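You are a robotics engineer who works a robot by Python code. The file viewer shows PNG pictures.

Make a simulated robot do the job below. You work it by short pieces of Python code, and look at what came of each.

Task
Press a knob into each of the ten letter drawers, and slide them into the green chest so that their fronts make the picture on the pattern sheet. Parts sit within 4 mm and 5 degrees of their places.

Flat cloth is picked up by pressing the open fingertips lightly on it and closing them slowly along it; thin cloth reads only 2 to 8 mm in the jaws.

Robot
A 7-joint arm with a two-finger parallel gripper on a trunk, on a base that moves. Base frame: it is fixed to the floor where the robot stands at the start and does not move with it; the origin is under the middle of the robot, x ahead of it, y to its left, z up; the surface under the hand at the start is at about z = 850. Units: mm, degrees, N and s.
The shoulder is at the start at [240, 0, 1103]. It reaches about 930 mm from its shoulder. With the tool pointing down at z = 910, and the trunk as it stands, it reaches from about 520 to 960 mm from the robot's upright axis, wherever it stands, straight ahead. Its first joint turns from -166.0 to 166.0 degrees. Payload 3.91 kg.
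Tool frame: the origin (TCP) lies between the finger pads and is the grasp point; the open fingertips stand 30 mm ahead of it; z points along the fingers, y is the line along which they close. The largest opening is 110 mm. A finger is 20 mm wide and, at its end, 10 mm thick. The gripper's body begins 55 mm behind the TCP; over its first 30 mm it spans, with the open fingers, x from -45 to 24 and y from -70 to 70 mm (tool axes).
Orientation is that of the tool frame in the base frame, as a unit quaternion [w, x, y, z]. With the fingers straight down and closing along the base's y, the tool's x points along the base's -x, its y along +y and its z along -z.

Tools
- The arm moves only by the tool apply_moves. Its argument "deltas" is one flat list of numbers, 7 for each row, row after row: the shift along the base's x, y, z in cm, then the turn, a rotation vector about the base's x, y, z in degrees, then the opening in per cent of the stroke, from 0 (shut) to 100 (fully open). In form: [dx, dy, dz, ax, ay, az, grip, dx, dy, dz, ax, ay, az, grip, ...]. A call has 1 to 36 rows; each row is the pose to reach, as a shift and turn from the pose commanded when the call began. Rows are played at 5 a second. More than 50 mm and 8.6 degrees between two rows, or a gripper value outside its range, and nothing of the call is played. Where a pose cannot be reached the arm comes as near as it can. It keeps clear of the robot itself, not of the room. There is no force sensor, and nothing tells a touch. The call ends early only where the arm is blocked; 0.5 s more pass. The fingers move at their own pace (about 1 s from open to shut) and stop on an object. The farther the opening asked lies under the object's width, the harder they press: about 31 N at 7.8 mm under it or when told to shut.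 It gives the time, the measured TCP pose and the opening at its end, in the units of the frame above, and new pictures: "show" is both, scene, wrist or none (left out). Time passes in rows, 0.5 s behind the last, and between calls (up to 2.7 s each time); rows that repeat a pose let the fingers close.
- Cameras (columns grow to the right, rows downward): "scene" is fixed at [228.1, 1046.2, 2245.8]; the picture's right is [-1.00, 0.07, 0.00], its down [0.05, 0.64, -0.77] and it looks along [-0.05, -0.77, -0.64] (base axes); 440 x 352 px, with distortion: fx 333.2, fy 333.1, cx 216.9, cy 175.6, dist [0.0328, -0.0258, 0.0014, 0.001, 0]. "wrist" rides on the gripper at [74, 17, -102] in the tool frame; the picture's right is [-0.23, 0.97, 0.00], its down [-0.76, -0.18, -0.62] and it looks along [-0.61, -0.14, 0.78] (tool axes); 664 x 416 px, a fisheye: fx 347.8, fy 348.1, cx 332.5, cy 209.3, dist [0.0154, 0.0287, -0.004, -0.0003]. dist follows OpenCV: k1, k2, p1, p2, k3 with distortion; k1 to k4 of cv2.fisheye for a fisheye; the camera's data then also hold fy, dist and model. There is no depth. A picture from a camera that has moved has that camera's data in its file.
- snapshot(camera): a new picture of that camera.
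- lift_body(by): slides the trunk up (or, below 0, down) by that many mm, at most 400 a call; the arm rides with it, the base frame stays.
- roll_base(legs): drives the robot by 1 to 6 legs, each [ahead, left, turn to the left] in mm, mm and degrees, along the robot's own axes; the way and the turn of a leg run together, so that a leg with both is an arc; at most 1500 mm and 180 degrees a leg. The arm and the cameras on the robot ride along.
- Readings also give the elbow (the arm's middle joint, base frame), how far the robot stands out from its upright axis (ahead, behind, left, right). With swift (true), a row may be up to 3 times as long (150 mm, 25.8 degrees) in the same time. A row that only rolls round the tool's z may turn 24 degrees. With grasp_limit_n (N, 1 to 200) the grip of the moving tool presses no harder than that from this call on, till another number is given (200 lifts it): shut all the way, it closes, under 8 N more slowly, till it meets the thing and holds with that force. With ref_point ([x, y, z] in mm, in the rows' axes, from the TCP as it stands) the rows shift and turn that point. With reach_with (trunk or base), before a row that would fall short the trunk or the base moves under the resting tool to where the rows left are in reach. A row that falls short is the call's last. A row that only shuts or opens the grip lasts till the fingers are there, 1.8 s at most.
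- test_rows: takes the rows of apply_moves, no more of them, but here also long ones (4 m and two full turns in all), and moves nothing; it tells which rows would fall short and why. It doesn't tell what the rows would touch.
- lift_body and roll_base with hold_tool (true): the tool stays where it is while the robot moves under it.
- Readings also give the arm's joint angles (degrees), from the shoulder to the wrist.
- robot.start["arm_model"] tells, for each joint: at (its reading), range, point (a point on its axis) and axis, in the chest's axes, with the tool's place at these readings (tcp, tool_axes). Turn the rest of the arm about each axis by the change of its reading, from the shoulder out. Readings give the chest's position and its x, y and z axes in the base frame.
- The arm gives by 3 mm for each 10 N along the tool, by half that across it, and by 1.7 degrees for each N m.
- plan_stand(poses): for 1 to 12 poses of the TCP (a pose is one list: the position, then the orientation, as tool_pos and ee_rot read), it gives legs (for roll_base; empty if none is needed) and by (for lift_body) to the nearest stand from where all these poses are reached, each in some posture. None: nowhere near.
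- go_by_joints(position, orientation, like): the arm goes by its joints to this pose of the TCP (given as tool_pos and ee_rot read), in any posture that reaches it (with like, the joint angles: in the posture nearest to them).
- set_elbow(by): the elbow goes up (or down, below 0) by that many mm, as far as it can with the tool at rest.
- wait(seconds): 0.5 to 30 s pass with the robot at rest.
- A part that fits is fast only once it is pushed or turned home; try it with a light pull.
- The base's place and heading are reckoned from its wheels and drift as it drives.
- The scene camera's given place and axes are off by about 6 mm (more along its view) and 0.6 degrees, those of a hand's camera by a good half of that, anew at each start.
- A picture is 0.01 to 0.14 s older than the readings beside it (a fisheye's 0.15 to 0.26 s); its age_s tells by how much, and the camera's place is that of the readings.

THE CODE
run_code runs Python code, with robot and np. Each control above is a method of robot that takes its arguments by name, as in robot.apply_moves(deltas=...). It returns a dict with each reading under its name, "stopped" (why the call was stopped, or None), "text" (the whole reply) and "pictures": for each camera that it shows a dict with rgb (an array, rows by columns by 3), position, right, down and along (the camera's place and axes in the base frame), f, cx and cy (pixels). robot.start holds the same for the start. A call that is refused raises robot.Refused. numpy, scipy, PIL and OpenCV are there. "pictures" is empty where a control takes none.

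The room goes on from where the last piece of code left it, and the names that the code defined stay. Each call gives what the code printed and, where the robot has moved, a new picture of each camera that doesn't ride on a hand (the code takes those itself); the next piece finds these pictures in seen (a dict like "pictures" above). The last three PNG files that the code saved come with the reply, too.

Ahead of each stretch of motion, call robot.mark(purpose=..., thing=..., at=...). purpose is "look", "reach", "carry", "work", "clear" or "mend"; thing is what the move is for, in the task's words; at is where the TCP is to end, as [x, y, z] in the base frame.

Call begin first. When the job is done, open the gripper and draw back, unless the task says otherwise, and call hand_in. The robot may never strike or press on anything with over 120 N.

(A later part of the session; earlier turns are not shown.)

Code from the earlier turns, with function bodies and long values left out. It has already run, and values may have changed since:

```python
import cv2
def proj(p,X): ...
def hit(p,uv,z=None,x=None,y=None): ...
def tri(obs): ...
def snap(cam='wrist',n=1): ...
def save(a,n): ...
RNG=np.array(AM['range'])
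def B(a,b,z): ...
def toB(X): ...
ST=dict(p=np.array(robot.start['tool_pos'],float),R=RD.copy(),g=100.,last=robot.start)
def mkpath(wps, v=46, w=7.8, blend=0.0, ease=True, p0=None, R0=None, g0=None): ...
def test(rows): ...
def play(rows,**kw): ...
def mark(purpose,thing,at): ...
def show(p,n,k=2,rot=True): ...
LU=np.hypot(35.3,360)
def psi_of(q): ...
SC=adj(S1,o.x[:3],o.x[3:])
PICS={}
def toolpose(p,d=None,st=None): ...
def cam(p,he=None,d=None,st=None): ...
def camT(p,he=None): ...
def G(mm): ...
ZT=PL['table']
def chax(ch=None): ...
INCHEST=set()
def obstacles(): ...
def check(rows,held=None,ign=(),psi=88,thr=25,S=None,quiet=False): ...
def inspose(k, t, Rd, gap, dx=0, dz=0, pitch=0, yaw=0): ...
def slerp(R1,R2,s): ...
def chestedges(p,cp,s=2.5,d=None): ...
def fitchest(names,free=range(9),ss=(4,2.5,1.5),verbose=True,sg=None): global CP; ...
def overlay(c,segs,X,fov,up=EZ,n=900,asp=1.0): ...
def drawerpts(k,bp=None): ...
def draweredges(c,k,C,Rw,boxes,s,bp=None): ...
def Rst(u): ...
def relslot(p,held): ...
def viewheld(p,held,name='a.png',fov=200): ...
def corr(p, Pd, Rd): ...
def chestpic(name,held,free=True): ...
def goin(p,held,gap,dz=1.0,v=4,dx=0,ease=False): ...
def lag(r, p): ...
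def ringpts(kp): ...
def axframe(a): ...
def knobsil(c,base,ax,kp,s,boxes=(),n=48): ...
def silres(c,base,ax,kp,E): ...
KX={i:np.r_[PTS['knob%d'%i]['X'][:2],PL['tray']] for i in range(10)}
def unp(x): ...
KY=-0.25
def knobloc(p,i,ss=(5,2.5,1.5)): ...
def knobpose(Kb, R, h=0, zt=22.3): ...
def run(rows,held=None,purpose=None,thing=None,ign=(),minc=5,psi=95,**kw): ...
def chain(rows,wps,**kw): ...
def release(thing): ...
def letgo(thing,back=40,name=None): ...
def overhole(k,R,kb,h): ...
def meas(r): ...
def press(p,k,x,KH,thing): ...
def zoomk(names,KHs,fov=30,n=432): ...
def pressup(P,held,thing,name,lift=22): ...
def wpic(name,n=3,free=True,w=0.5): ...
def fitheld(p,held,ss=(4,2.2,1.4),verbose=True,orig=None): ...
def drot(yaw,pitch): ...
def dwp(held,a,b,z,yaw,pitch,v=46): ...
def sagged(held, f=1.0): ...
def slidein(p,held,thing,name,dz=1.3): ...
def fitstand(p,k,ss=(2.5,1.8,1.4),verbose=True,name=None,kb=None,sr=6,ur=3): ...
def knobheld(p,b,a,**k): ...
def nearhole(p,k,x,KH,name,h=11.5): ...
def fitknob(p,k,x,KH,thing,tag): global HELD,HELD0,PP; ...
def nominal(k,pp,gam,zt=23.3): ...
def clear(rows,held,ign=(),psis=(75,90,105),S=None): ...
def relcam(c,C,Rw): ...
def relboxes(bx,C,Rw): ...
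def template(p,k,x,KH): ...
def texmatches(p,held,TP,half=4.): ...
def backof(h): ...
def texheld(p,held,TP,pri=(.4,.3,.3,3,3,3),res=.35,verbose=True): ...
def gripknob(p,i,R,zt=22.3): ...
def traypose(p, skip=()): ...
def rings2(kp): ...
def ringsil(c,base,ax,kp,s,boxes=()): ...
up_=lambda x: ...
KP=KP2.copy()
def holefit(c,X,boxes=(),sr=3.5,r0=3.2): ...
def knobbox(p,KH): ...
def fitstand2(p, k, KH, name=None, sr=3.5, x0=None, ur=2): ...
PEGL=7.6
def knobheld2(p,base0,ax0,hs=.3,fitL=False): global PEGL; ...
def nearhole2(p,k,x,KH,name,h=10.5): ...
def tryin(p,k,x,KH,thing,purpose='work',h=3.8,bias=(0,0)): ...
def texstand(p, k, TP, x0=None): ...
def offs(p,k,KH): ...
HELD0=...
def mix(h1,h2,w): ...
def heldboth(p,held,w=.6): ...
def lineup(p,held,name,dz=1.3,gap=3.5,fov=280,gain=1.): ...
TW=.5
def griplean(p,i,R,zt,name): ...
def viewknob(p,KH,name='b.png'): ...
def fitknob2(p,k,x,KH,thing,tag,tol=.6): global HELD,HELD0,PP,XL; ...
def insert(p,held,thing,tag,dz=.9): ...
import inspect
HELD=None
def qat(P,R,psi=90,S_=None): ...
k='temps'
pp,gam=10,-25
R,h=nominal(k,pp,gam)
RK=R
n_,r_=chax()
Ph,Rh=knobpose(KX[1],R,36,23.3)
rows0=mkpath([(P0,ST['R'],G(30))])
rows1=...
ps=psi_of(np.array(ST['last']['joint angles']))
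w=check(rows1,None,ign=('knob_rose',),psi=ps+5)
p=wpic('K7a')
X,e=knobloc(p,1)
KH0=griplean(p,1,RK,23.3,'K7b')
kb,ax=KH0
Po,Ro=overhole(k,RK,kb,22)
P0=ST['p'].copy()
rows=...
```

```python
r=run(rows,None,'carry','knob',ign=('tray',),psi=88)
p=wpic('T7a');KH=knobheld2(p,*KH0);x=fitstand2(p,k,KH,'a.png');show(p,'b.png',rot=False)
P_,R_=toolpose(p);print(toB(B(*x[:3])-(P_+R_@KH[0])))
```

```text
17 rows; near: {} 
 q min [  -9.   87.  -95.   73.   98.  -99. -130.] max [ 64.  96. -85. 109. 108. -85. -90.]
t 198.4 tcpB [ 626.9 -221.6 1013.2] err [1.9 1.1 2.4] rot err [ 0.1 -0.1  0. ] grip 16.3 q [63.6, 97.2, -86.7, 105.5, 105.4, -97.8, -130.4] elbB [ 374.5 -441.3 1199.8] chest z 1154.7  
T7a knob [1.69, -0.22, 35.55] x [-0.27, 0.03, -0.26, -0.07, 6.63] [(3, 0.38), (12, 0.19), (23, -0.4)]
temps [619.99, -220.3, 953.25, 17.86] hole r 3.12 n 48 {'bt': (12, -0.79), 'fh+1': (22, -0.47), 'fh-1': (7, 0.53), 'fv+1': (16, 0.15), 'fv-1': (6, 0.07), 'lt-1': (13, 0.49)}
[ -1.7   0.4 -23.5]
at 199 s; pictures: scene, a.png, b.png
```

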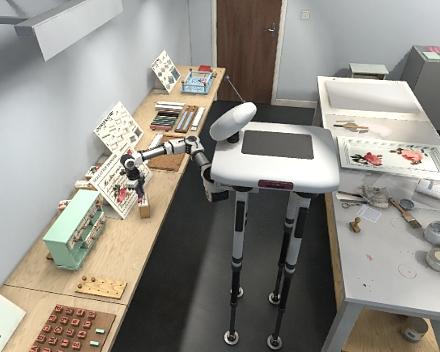

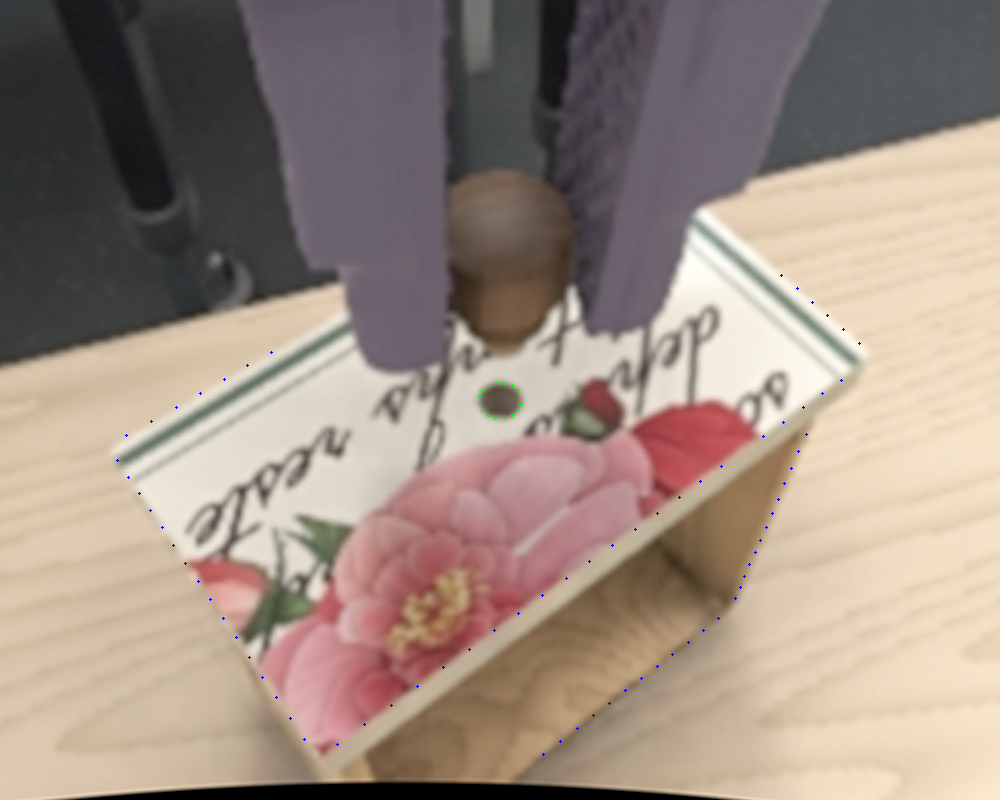

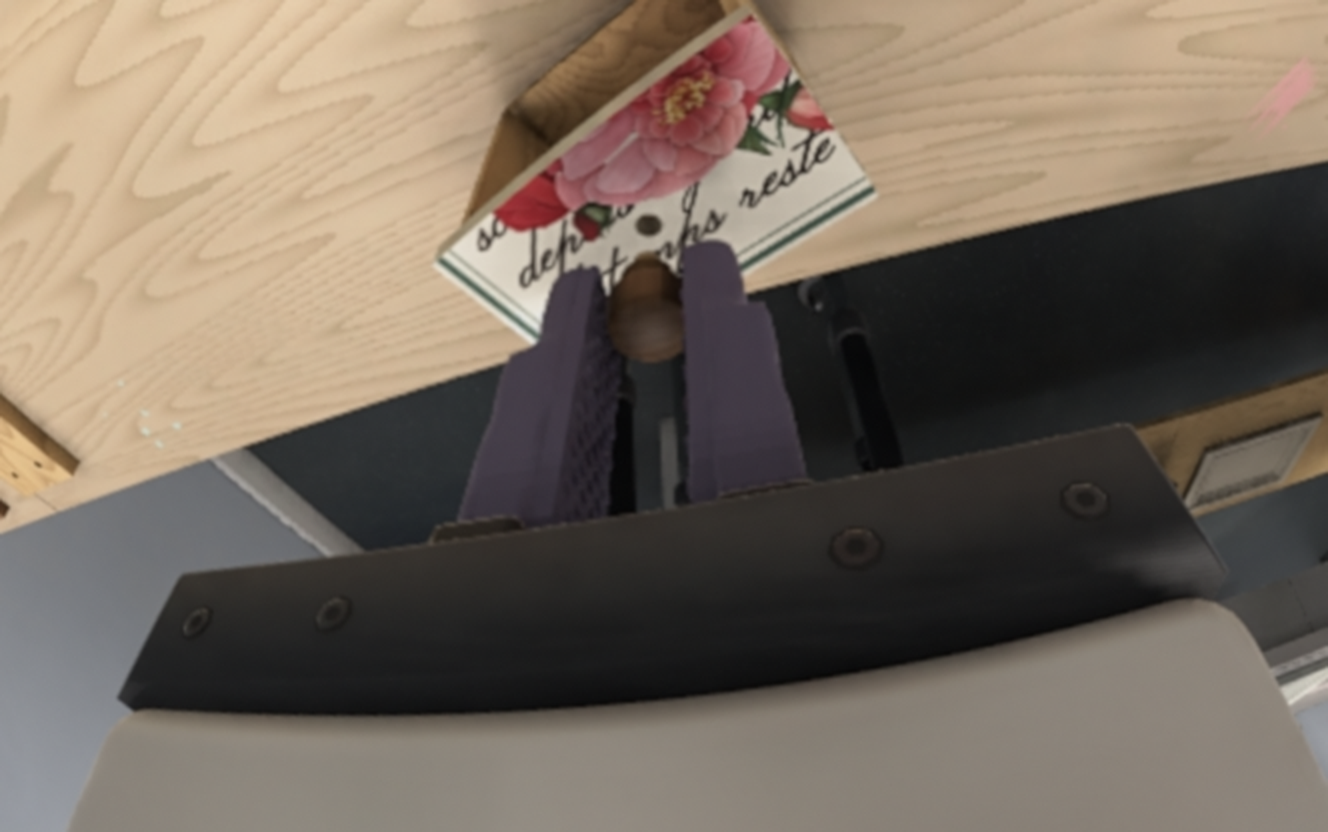

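```python
print(KY,KP,PEGL); viewknob(p,KH)
```

```text
-0.25 [ 5.8  0.   7.5  6.   8.8  8.5  8.5 17.   8.9 16. ] 6.6308704064599
at 199 s; pictures: b.png
```

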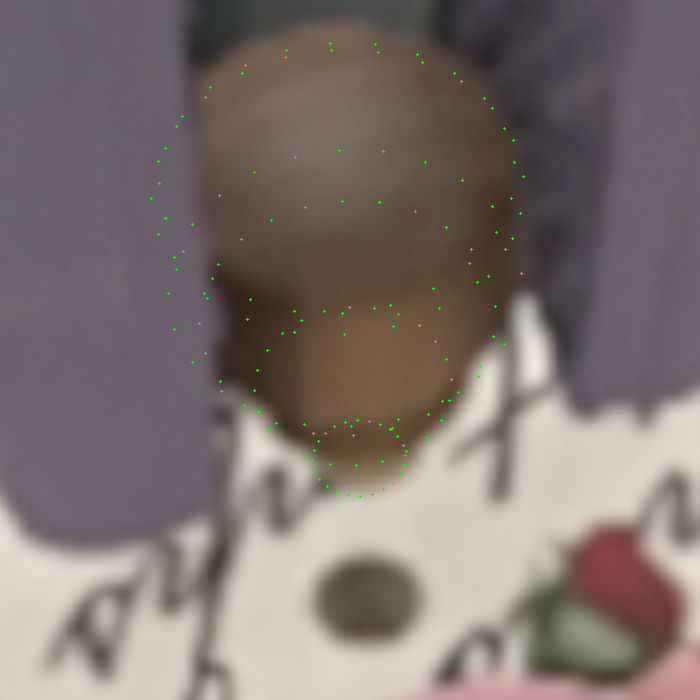

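```python
KHr=knobheld2(PICS['R6a'],HELD0[1],HELD0[2][:,2]);viewknob(PICS['R6a'],KHr,'a.png')
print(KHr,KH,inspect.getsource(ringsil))
viewknob(PICS['K7b'],KH,'b.png')
```

```text
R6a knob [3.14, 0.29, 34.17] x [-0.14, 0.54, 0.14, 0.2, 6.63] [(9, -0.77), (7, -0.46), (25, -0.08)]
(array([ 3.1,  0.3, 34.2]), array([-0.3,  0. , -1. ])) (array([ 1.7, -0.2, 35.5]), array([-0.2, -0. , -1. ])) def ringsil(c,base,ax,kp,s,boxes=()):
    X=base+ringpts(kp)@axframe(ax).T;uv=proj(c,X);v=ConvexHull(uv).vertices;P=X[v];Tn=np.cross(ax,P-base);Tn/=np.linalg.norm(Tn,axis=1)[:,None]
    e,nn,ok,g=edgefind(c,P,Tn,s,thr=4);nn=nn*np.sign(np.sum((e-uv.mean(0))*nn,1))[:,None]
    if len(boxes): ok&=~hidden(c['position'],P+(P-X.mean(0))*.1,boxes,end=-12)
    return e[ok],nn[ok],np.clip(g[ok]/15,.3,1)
at 199 s; pictures: a.png, b.png
```

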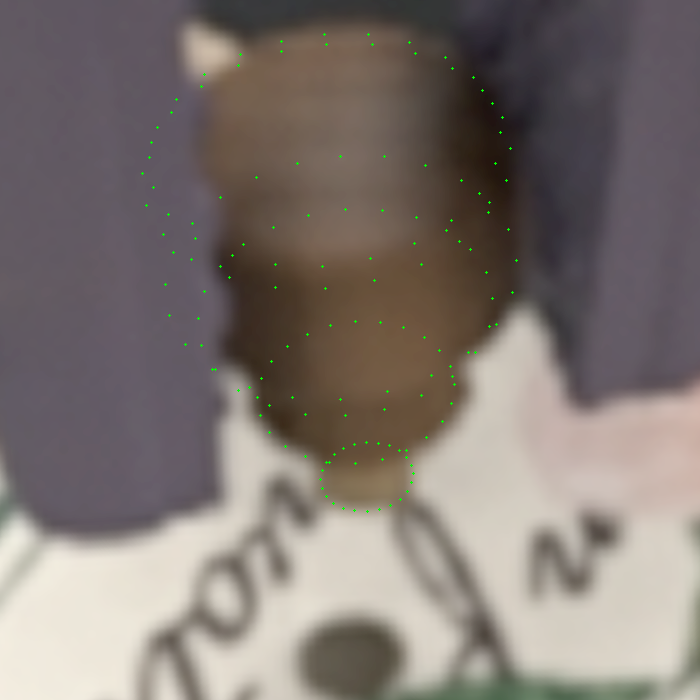

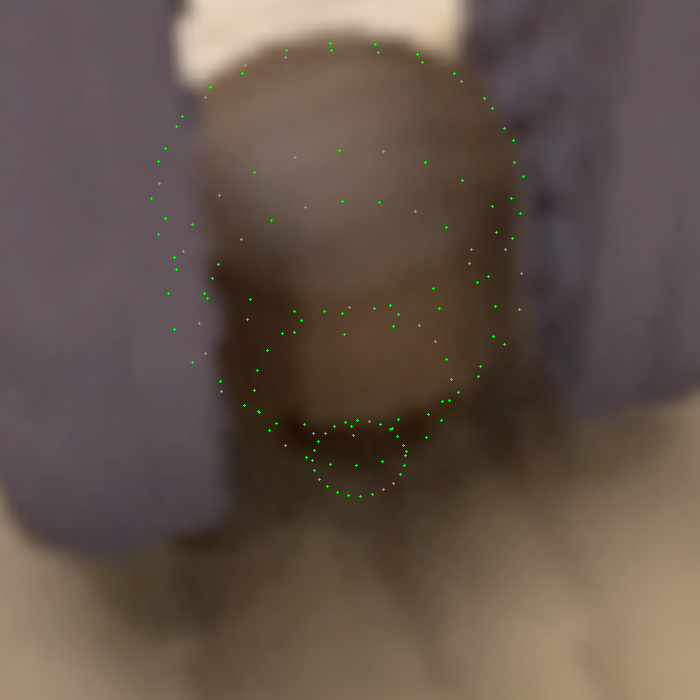

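```python
p=fitknob2(p,k,x,KH,'"temps" drawer','T7');viewheld(p,HELD,'a.png',220)
```

```text
hole - knob [ -1.7   0.4 -23.5]
t 199.7 tcpB [ 625.1 -222.   997.9] err [1.8 0.2 0.8] rot err [0.1 0.  0. ] grip 16.3 q [64.0, 95.8, -87.9, 106.3, 103.9, -96.9, -130.1] elbB [ 372.6 -444.  1193.6] chest z 1154.7  
T7b hole - knob [0.89, 0.66, -8.46] z 953.53
t 200.5 tcpB [ 624.9 -222.   998.1] err [ 0.9 -0.3  1. ] rot err [ 0.1 -0.1  0. ] grip 16.3 q [64.0, 95.8, -87.8, 106.3, 103.9, -96.9, -130.1] elbB [ 372.6 -444.  1193.6] chest z 1154.7  
T7b0 hole - knob [0.86, 0.72, -8.55] z 953.5
t 201.6 tcpB [ 625.  -219.9  997.1] err [0.4 1.3 0. ] rot err [0.1 0.  0. ] grip 16.3 q [63.7, 95.8, -87.8, 106.0, 103.9, -97.0, -130.1] elbB [ 370.3 -443.8 1194.1] chest z 1154.7  
T7b1 hole - knob [-0.55, -0.05, -8.57] z 953.28
hole - knob [-0.33, -0.03, -8.57]
t 203.3 tcpB [ 624.1 -221.5  992.2] err [-0.2 -0.3 -0.1] rot err [ 0.1 -0.1  0. ] grip 16.3 q [63.8, 95.3, -88.3, 106.3, 103.2, -96.7, -130.1] elbB [ 370.3 -443.5 1190. ] chest z 1154.7  
held up by -0.4
t 204.1 tcpB [ 624.1 -221.8  988. ] err [-0.2 -0.6  5. ] rot err [-0.2 -0.2  0. ] grip 16.4 q [63.9, 94.8, -88.5, 106.4, 102.6, -96.4, -130.0] elbB [ 372.1 -441.2 1187.7] chest z 1155.8  
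pressed, held up by 5.3 seat height -0.2
t 205.3 tcpB [ 624.4 -220.6 1010.6] err [0.1 0.6 0.1] rot err [-0.   0.  -0.1] grip 16.4 q [63.8, 96.6, -86.8, 106.0, 104.9, -97.8, -130.1] elbB [ 367.5 -443.2 1198.4] chest z 1156.3  
held change [-0.41, -0.06, -0.2, 0.99, 0.04, -0.54] {'bt': (14, -0.39), 'bv+1': (2, -0.81), 'fh+1': (23, 0.0), 'fh-1': (6, -0.36), 'fv+1': (16, -0.01), 'fv-1': (5, 0.05), 'lt-1': (13, 0.29)}
tex n 20870 res 0.17 [0.28, 0.03, -0.52, -0.25, -0.24, 0.12] sd [0.02, 0.02, 0.05, 0.05, 0.09, 0.03]
held change [-0.15, 0.01, 0.03, 0.11, 0.34, -0.21] {'bt': (14, -0.24), 'bv+1': (2, -0.15), 'fh+1': (23, 0.01), 'fh-1': (6, 0.01), 'fv+1': (16, 0.35), 'fv-1': (5, -0.27), 'lt-1': (13, 0.27)}
  back: edges - print [-0.03, 0.6, 0.0]
Traceback (most recent call last):
  File "code109", line 1, in <module>
    p=fitknob2(p,k,x,KH,'"temps" drawer','T7');viewheld(p,HELD,'a.png',220)
                                               ~~~~~~~~^^^^^^^^^^^^^^^^^^^^
  File "code43", line 25, in viewheld
    save(overlay(c,[(X[~hidden(c['position'],X,own+handboxes(P_,R_,p['grip'],0))],(0,0,255)),(Xc[~hidden(c['position'],Xc,occl(p))],(255,0,0))],C-Rw[:,2]*60,fov,n=1100,asp=.75),name)
                                                                                                                          ~~~~^^^
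  File "code41", line 47, in occl
    P_,R_=toolpose(p);o=handboxes(P_,R_,p['grip'])+standboxes(p['standing'])
                                                              ~^^^^^^^^^^^^
KeyError: 'standing'
at 206 s; pictures: scene, b.png
```

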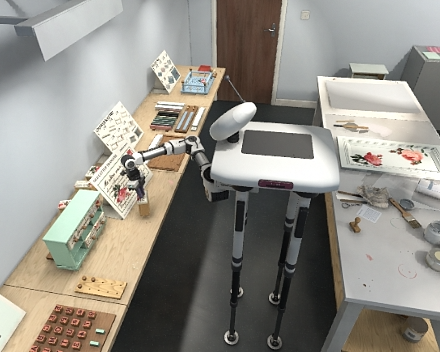

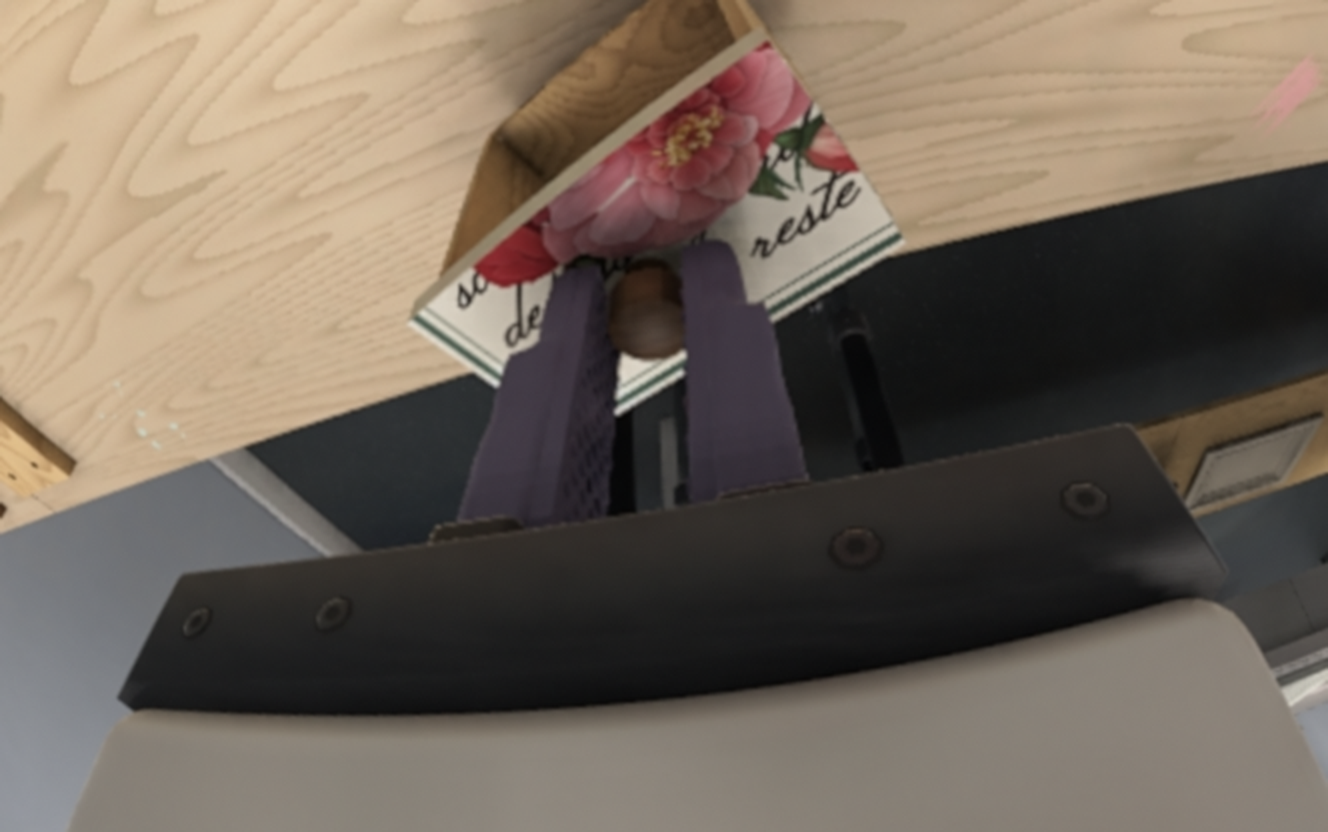

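```python
p=PICS['T7c'];Hs=sagged(HELD,.45);Pi,Ri=inspose(*Hs,gap=16,dz=1.5);Pj,Rj=inspose(*Hs,gap=26,dz=6)
rows=mkpath([dwp(HELD,635,-130,990,12,14),dwp(HELD,670,50,985,2,52),dwp(HELD,675,145,945,-1.4,82),(Pj,Rj,0,25),(Pi,Ri,0,12)],blend=.9)
print(clear(rows,HELD)[:7]);check(rows,HELD,psi=90);test(rows)
```

```text
[(('held', 'chest'), 9), (('held', 'knob_long'), 15), (('body', 'table'), 18), (('held', 'table'), 23), (('held', 'sheet'), 24), (('held', 'knob_rose'), 28), (('held', 'tray'), 31)]
15 rows; near: {('held', 'table'): (22, 0), ('held', 'sheet'): (24, 3), ('held', 'knob_long'): (15, 10), ('held', 'chest'): (9, 14), ('body', 'table'): (18, 14)} 
 q min [  13.   76. -113.  107.  -11. -103. -128.] max [ 63.  95. -82. 131. 103. -82. -48.]
every row is in reach
at 206 s; pictures: scene
```

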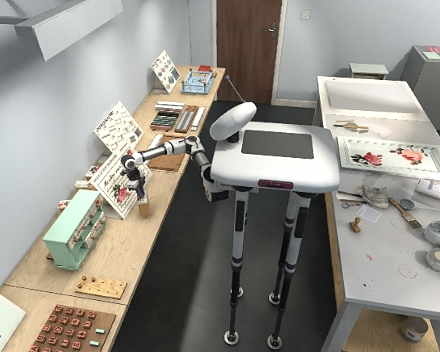

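```python
r=run(rows,HELD,'carry','"temps" drawer',psi=90)
p=chestpic('T7d',Hs);H1=heldboth(p,Hs,TW);b,f=relslot(p,H1);viewheld(p,H1,'a.png',280);show(p,'b.png',rot=False)
```

```text
15 rows; near: {('held', 'knob_long'): (15, 10), ('held', 'chest'): (9, 14), ('body', 'table'): (18, 14)} 
 q min [  13.   76. -113.  107.  -11. -103. -128.] max [ 63.  95. -82. 131. 103. -82. -48.]
t 209.3 tcpB [660.1 159.5 926.1] err [-0.3 -0.5  0.7] rot err [0.3 0.2 0.1] grip 16.4 q [7.5, 88.9, -120.7, 114.6, 2.0, -102.8, -34.0] elbB [ 541.  -153.6 1129.4] chest z 1153.7  
chest [812.42, 54.27, 1010.0, -1.39, 103.81, 59.95, 6.08, 6.35, 60.0]
  T7d 22 mad 0.09 [0.01, -0.38, -0.27, -0.0, 0.02, -0.02]
tex n 20813 res 0.14 [0.29, -0.03, 0.13, -0.49, -1.31, -0.06] sd [0.02, 0.01, 0.04, 0.05, 0.08, 0.03]
held change [-0.37, -0.0, -0.07, 0.47, 0.57, -0.44] {'bt': (15, -0.05), 'bv+1': (2, -1.32), 'fh+1': (24, -0.05), 'fh-1': (7, 0.01), 'fv+1': (16, -0.01), 'lt-1': (10, 0.18)}
  back: edges - print [-0.63, 1.17, 0.13]
back (right,up,out) [-0.97, -1.5, 15.72] front [-0.19, 0.92, 119.63] rot(pitch,yaw,roll) [-1.34, 0.43, 0.11]
at 210 s; pictures: scene, a.png, b.png
```

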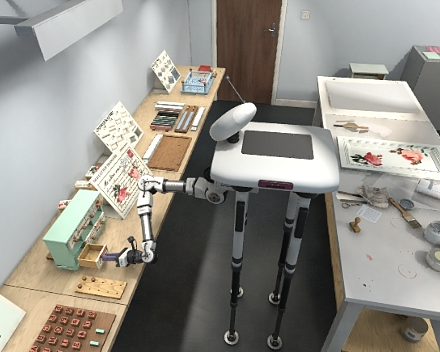

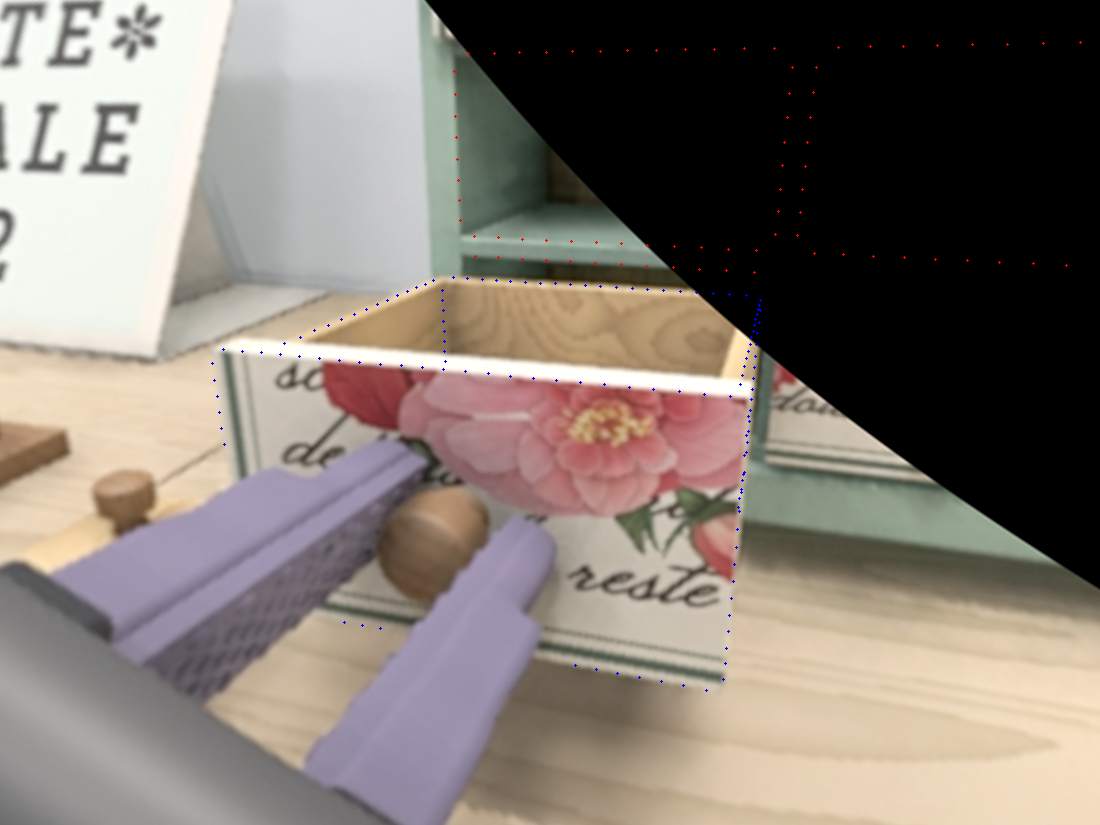

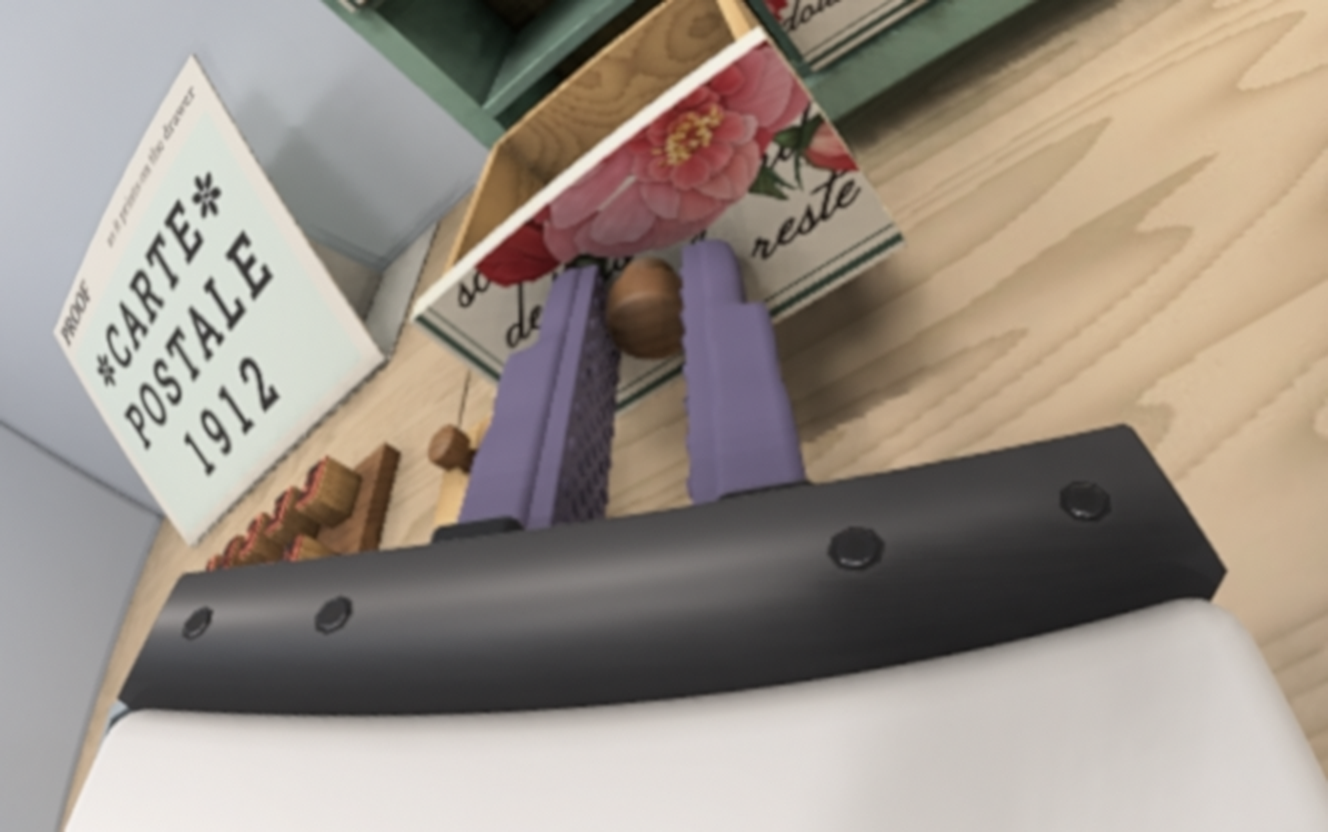

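```python
q,H2,f=insert(p,H1,'"temps" drawer','T7')
```

```text
t 210.8 tcpB [671.5 160.3 924.3] err [-0.4  0.5 -0.4] rot err [0.1 0.1 0.1] grip 16.4 q [7.1, 88.7, -121.3, 112.5, 0.9, -102.3, -33.7] elbB [ 539.1 -151.9 1127.5] chest z 1153.7  
chest [812.42, 54.27, 1010.0, -1.39, 103.81, 59.95, 6.08, 6.35, 60.0]
  T7l0 16 mad 0.06 [-0.09, -0.26, -0.29, 0.0, 0.01, -0.01]
tex n 20778 res 0.14 [0.19, 0.0, 0.04, -0.24, -0.35, 0.21] sd [0.02, 0.01, 0.04, 0.05, 0.09, 0.03]
held change [-0.32, 0.08, -0.07, 0.47, 0.58, -0.41] {'bt': (15, -0.07), 'bv+1': (2, -0.9), 'fh+1': (24, -0.05), 'fh-1': (7, 0.07), 'fv+1': (15, -0.64), 'fv-1': (1, -1.19), 'lt-1': (11, 0.29)}
  back: edges - print [-0.53, 1.19, 0.12]
back (right,up,out) [-0.19, 0.6, 4.72] front [-0.3, 0.32, 108.66] rot(pitch,yaw,roll) [0.15, -0.06, 0.06]
t 212.4 tcpB [684.2 158.4 925.9] err [ 0.6 -0.8  0.5] rot err [ 0.  -0.1  0. ] grip 16.4 q [7.5, 89.0, -121.1, 111.0, 0.9, -100.3, -33.9] elbB [ 540.7 -155.9 1128.4] chest z 1153.7  
lag [ 1.3  0.8 -1. ]
t 214.2 tcpB [772.  157.7 923.7] err [-2.1  0.7 -0.8] rot err [ 0.1 -0.2  0.1] grip 16.4 q [8.1, 88.7, -120.7, 97.3, 0.4, -86.3, -34.6] elbB [ 542.  -156.4 1134.3] chest z 1159.5  
lag [-0.2 -0.5  1.7]
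chest [812.42, 54.27, 1010.0, -1.39, 103.81, 59.95, 6.08, 6.35, 60.0]
  T7in 25 mad 0.19 [0.52, 0.81, 0.14, -0.07, 0.02, 0.03]
back (right,up,out) [-1.02, 1.58, -95.99] front [-0.97, 0.88, 7.95] rot(pitch,yaw,roll) [0.38, 0.03, 0.08]
at 215 s; pictures: scene, a.png, b.png
```

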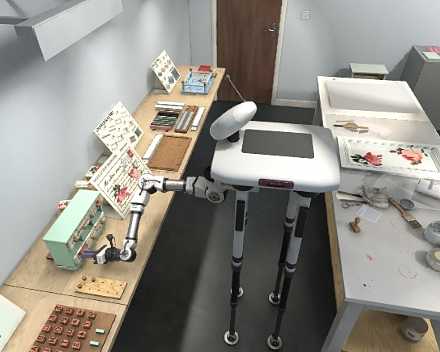

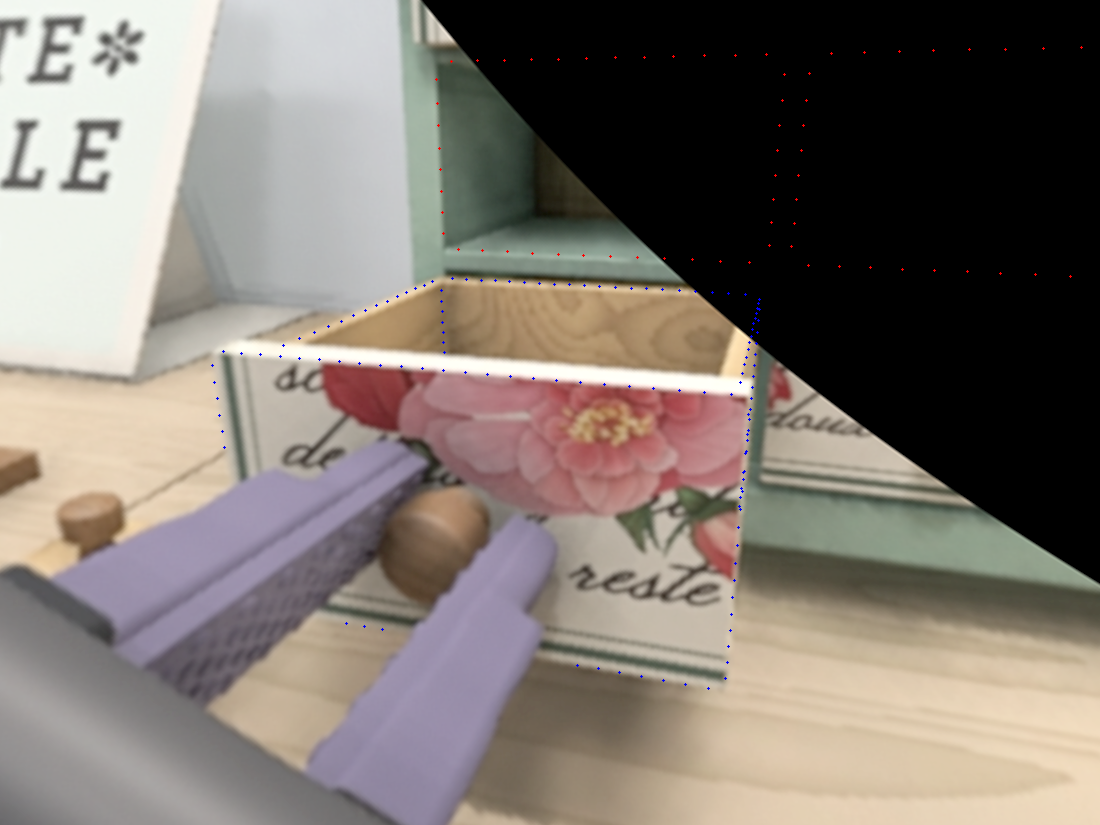

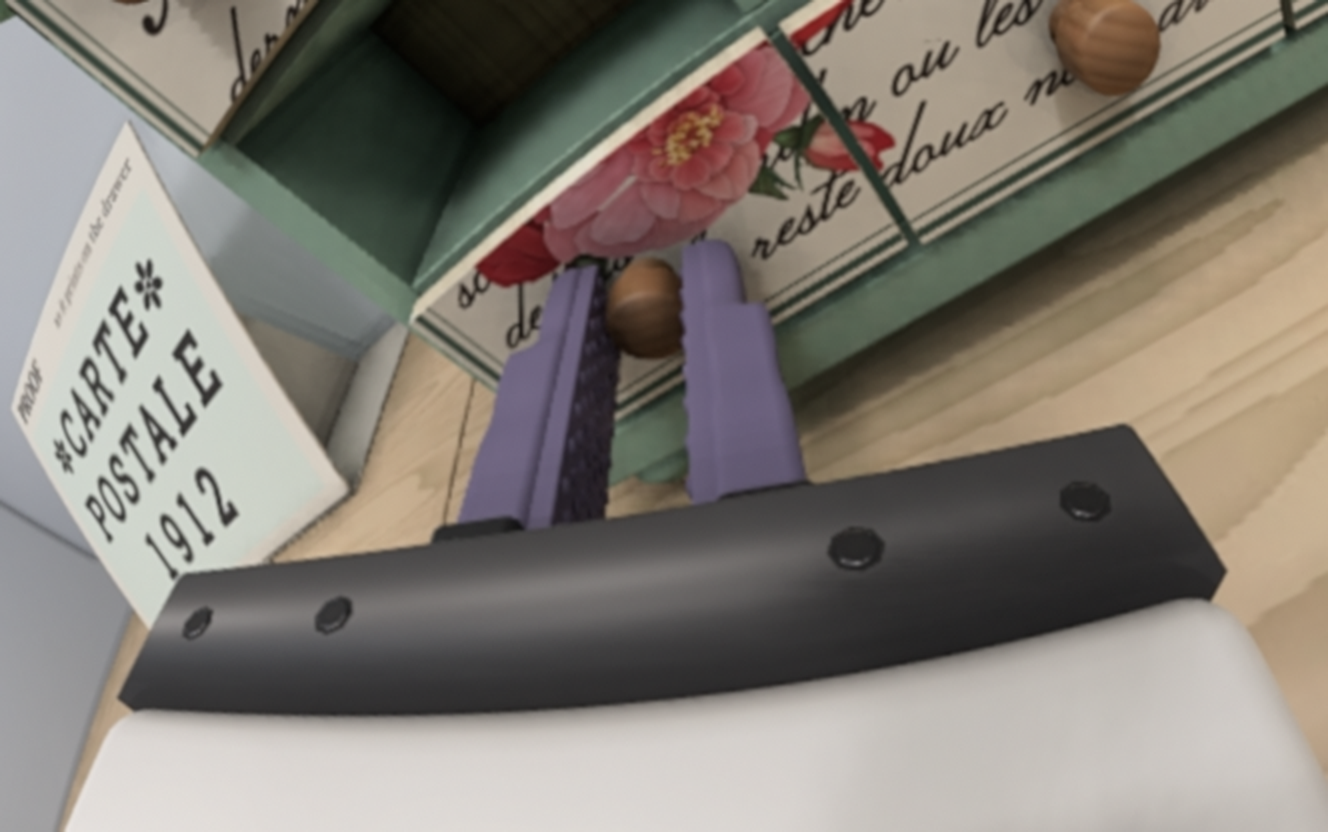

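```python
INCHEST.add('temps');HELD=None
print(RNG.tolist(),LU)
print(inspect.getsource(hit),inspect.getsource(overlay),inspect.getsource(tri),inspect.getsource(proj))
# bench front edge from wrist pictures
for nm,uvs in (('T7a',[(20,255),(220,187),(420,135),(650,84)]),('K7a',[(30,259),(300,172),(470,128),(650,91)])):
    c=cam(PICS[nm]);print(nm,[toB(hit(c,u,z=ZT)).round(0).tolist() for u in uvs])
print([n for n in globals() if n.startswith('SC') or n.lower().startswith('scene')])
ims=[cv2.resize(PICS[n]['rgb'],(498,312),interpolation=cv2.INTER_AREA) for n in ['W0','WA','WB','W1','S1a','S1f','S1i','S1j','M2f']]
save(np.vstack([np.hstack(ims[i:i+3]) for i in (0,3,6)]),'a.png')
```

```text
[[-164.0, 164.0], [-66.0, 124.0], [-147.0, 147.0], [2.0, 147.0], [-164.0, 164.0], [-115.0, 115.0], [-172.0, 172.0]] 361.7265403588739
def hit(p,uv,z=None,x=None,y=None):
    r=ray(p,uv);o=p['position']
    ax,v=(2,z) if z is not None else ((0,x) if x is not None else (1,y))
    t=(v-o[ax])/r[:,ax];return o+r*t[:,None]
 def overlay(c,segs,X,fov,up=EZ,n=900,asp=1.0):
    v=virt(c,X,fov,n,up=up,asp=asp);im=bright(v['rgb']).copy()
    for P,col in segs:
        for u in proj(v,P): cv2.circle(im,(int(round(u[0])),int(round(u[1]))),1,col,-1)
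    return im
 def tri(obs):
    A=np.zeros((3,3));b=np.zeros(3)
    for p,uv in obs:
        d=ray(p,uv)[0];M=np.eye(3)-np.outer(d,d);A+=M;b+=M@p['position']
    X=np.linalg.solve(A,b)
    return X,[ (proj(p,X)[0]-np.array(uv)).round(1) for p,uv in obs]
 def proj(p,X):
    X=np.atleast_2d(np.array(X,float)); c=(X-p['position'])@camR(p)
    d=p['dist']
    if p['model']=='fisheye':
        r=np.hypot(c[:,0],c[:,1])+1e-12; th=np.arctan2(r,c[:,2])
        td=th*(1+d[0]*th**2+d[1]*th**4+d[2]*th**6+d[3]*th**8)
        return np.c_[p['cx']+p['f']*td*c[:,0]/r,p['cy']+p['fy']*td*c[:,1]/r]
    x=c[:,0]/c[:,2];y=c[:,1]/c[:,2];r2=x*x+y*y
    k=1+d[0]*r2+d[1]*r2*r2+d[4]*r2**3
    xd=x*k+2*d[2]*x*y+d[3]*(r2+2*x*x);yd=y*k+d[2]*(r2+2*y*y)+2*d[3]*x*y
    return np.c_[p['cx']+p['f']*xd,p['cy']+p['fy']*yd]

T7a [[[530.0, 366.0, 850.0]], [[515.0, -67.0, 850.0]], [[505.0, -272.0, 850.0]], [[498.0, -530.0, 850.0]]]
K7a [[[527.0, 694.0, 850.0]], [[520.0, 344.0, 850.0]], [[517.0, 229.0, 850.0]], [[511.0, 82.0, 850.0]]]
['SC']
at 215 s; pictures: a.png
```

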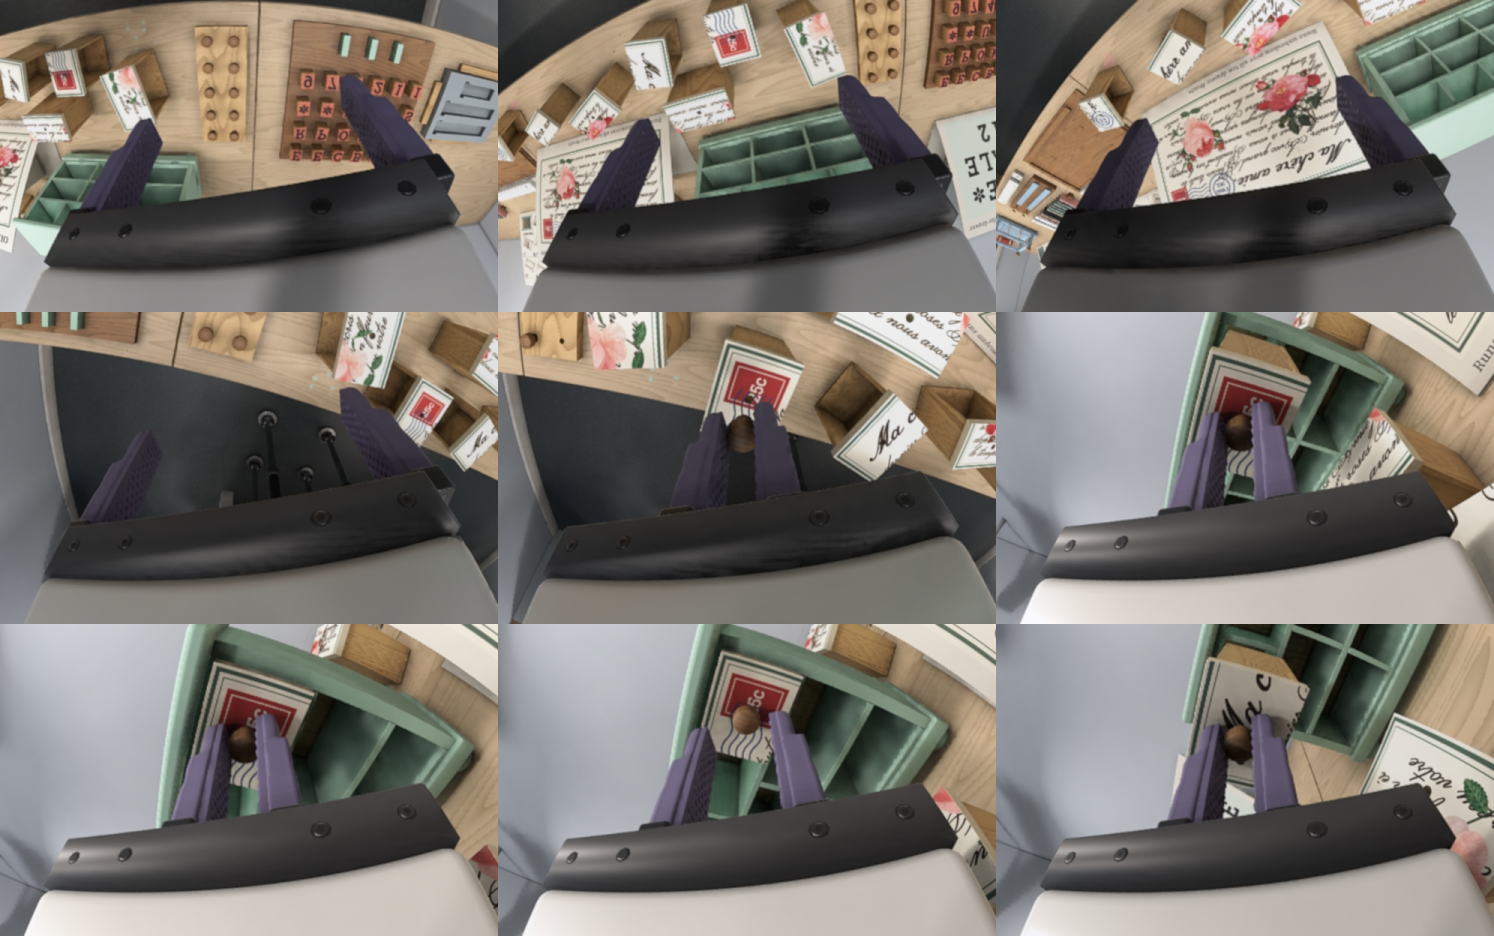

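```python
print(type(SC),[k_ for k_ in SC] if isinstance(SC,dict) else None)
sp=snap('scene',8)
print(SC['position'] if isinstance(SC,dict) else None,sp['position'])
ct=camT(PICS['T7a']);print('plate corners',[hit(ct,u,z=-55).round(0).tolist() for u in [(91,288),(60,349),(565,212),(613,286)]])
crop=sp['rgb'][90:300,0:180];im=cv2.resize(crop,None,fx=6,fy=6,interpolation=cv2.INTER_CUBIC)
c=dict(SC,rgb=sp['rgb'])
def dot(X,col):
    for u in proj(c,X): cv2.circle(im,(int((u[0]+.5)*6),int((u[1]-90+.5)*6)),2,col,-1)
ob=obstacles()
for nm,col in (('sheet',(255,0,0)),('chest',(0,0,255)),('m8',(255,0,255)),('m9',(255,0,255)),('m10',(255,0,255))):
    C,Rr,hh=ob[nm];dot(np.array([C+Rr@(hh*[i,j,l]) for i in(-1,1) for j in(-1,1) for l in(-1,1)]),col)
dot(np.array([B(1110+b*.026,b,ZT) for b in range(-1200,500,50)]),(255,128,0))
save(im,'a.png')
```

```text
<class 'dict'> ['position', 'right', 'down', 'along', 'f', 'cx', 'cy', 'fy', 'dist', 'model', 'age_s', 'rgb']
[ 228.7 1043.2 2247.3] [ 228.1 1046.2 2245.8]
plate corners [[[21.0, -57.0, -55.0]], [[-11.0, -109.0, -55.0]], [[21.0, 56.0, -55.0]], [[-12.0, 81.0, -55.0]]]
at 215 s; pictures: a.png
```

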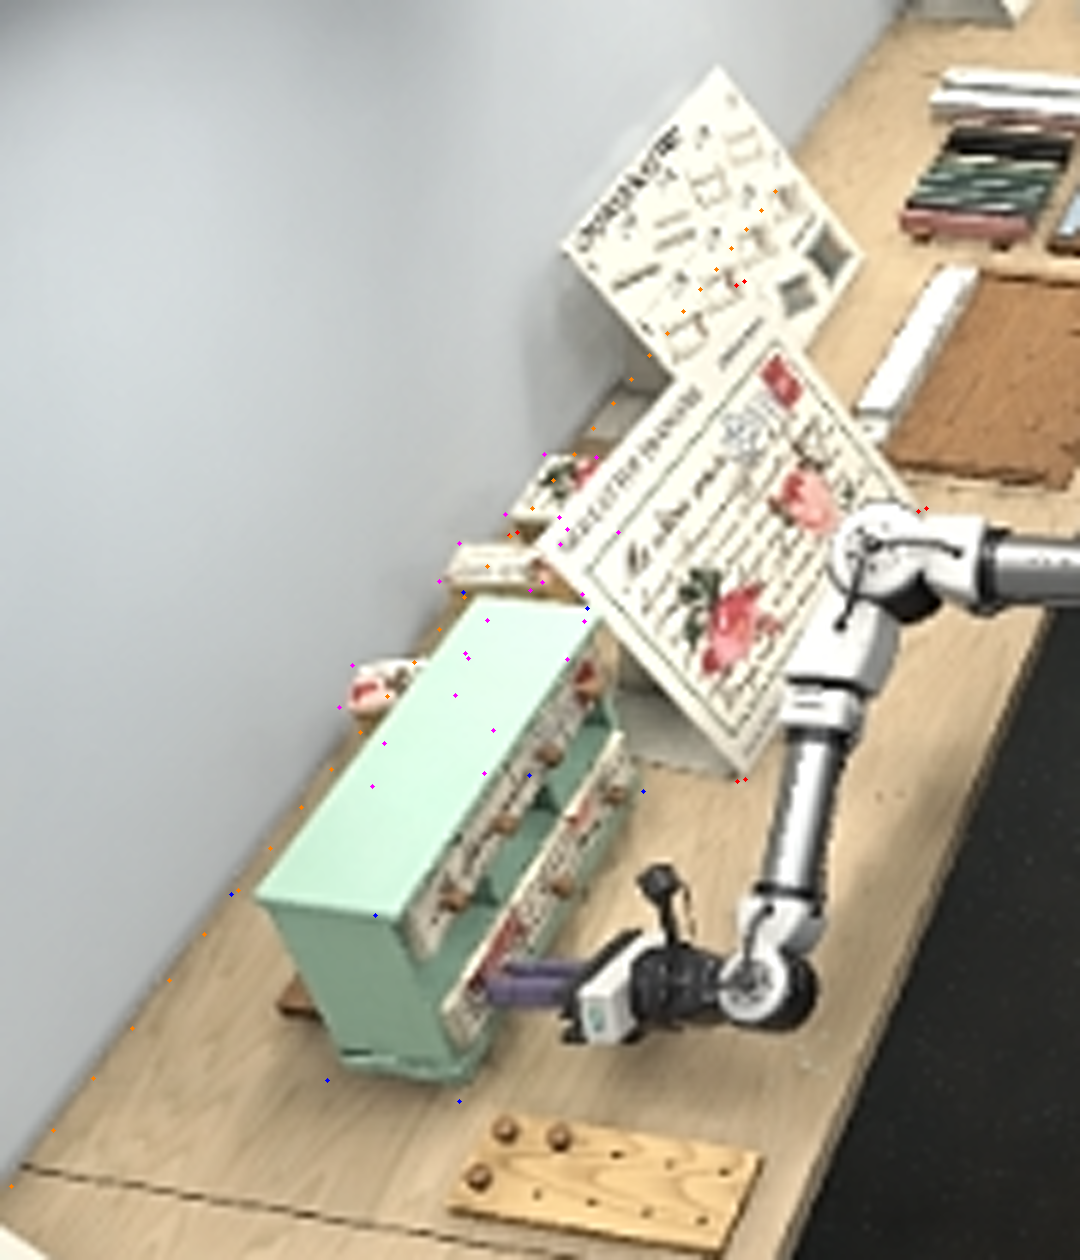

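```python
def px(u,v): return ((u/6-.5),(v/6-.5+90))
BR=hit(c,px(863,258),z=ZT+3)[0];print('sheet2 bottom right',toB(BR).round(0))
for z in (1050,1080,1110,1140): print(z,'top right',toB(hit(c,px(718,65),z=z)[0]).round(0),'top left',toB(hit(c,px(560,248),z=z)[0]).round(0),'| sheet1 top left',toB(hit(c,px(535,548),z=z)[0]).round(0),'top right',toB(hit(c,px(768,285),z=z)[0]).round(0))
print('sheet1 bottom left',toB(hit(c,px(742,778),z=ZT+3)[0]).round(0))
print('stand2 corner',toB(hit(c,px(622,385),z=ZT+3)[0]).round(0),toB(hit(c,px(590,425),z=ZT+3)[0]).round(0))
print('wall foot',[toB(hit(c,px(*u),z=ZT)[0]).round(0).tolist() for u in [(20,1165),(200,940),(330,765),(430,632),(585,420),(810,135),(900,15)]])
```

```text
sheet2 bottom right [  903. -1050.   853.]
1050 top right [ 1111. -1174.  1050.] top left [1116. -719. 1050.] | sheet1 top left [ 908. -221. 1050.] top right [ 857. -681. 1050.]
1080 top right [ 1082. -1118.  1080.] top left [1088. -674. 1080.] | sheet1 top left [ 885. -188. 1080.] top right [ 835. -637. 1080.]
1110 top right [ 1054. -1062.  1110.] top left [1059. -629. 1110.] | sheet1 top left [ 862. -156. 1110.] top right [ 813. -594. 1110.]
1140 top right [ 1026. -1006.  1140.] top left [1031. -585. 1140.] | sheet1 top left [ 838. -124. 1140.] top right [ 791. -550. 1140.]
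sheet1 bottom left [ 716. -145.  853.]
stand2 corner [1095. -733.  853.] [1098. -652.  853.]
wall foot [[1124.0, 332.0, 850.0], [1113.0, 106.0, 850.0], [1112.0, -105.0, 850.0], [1110.0, -294.0, 850.0], [1110.0, -664.0, 850.0], [1087.0, -1362.0, 850.0], [1080.0, -1758.0, 850.0]]
at 215 s; pictures: none, as the robot has not moved
```

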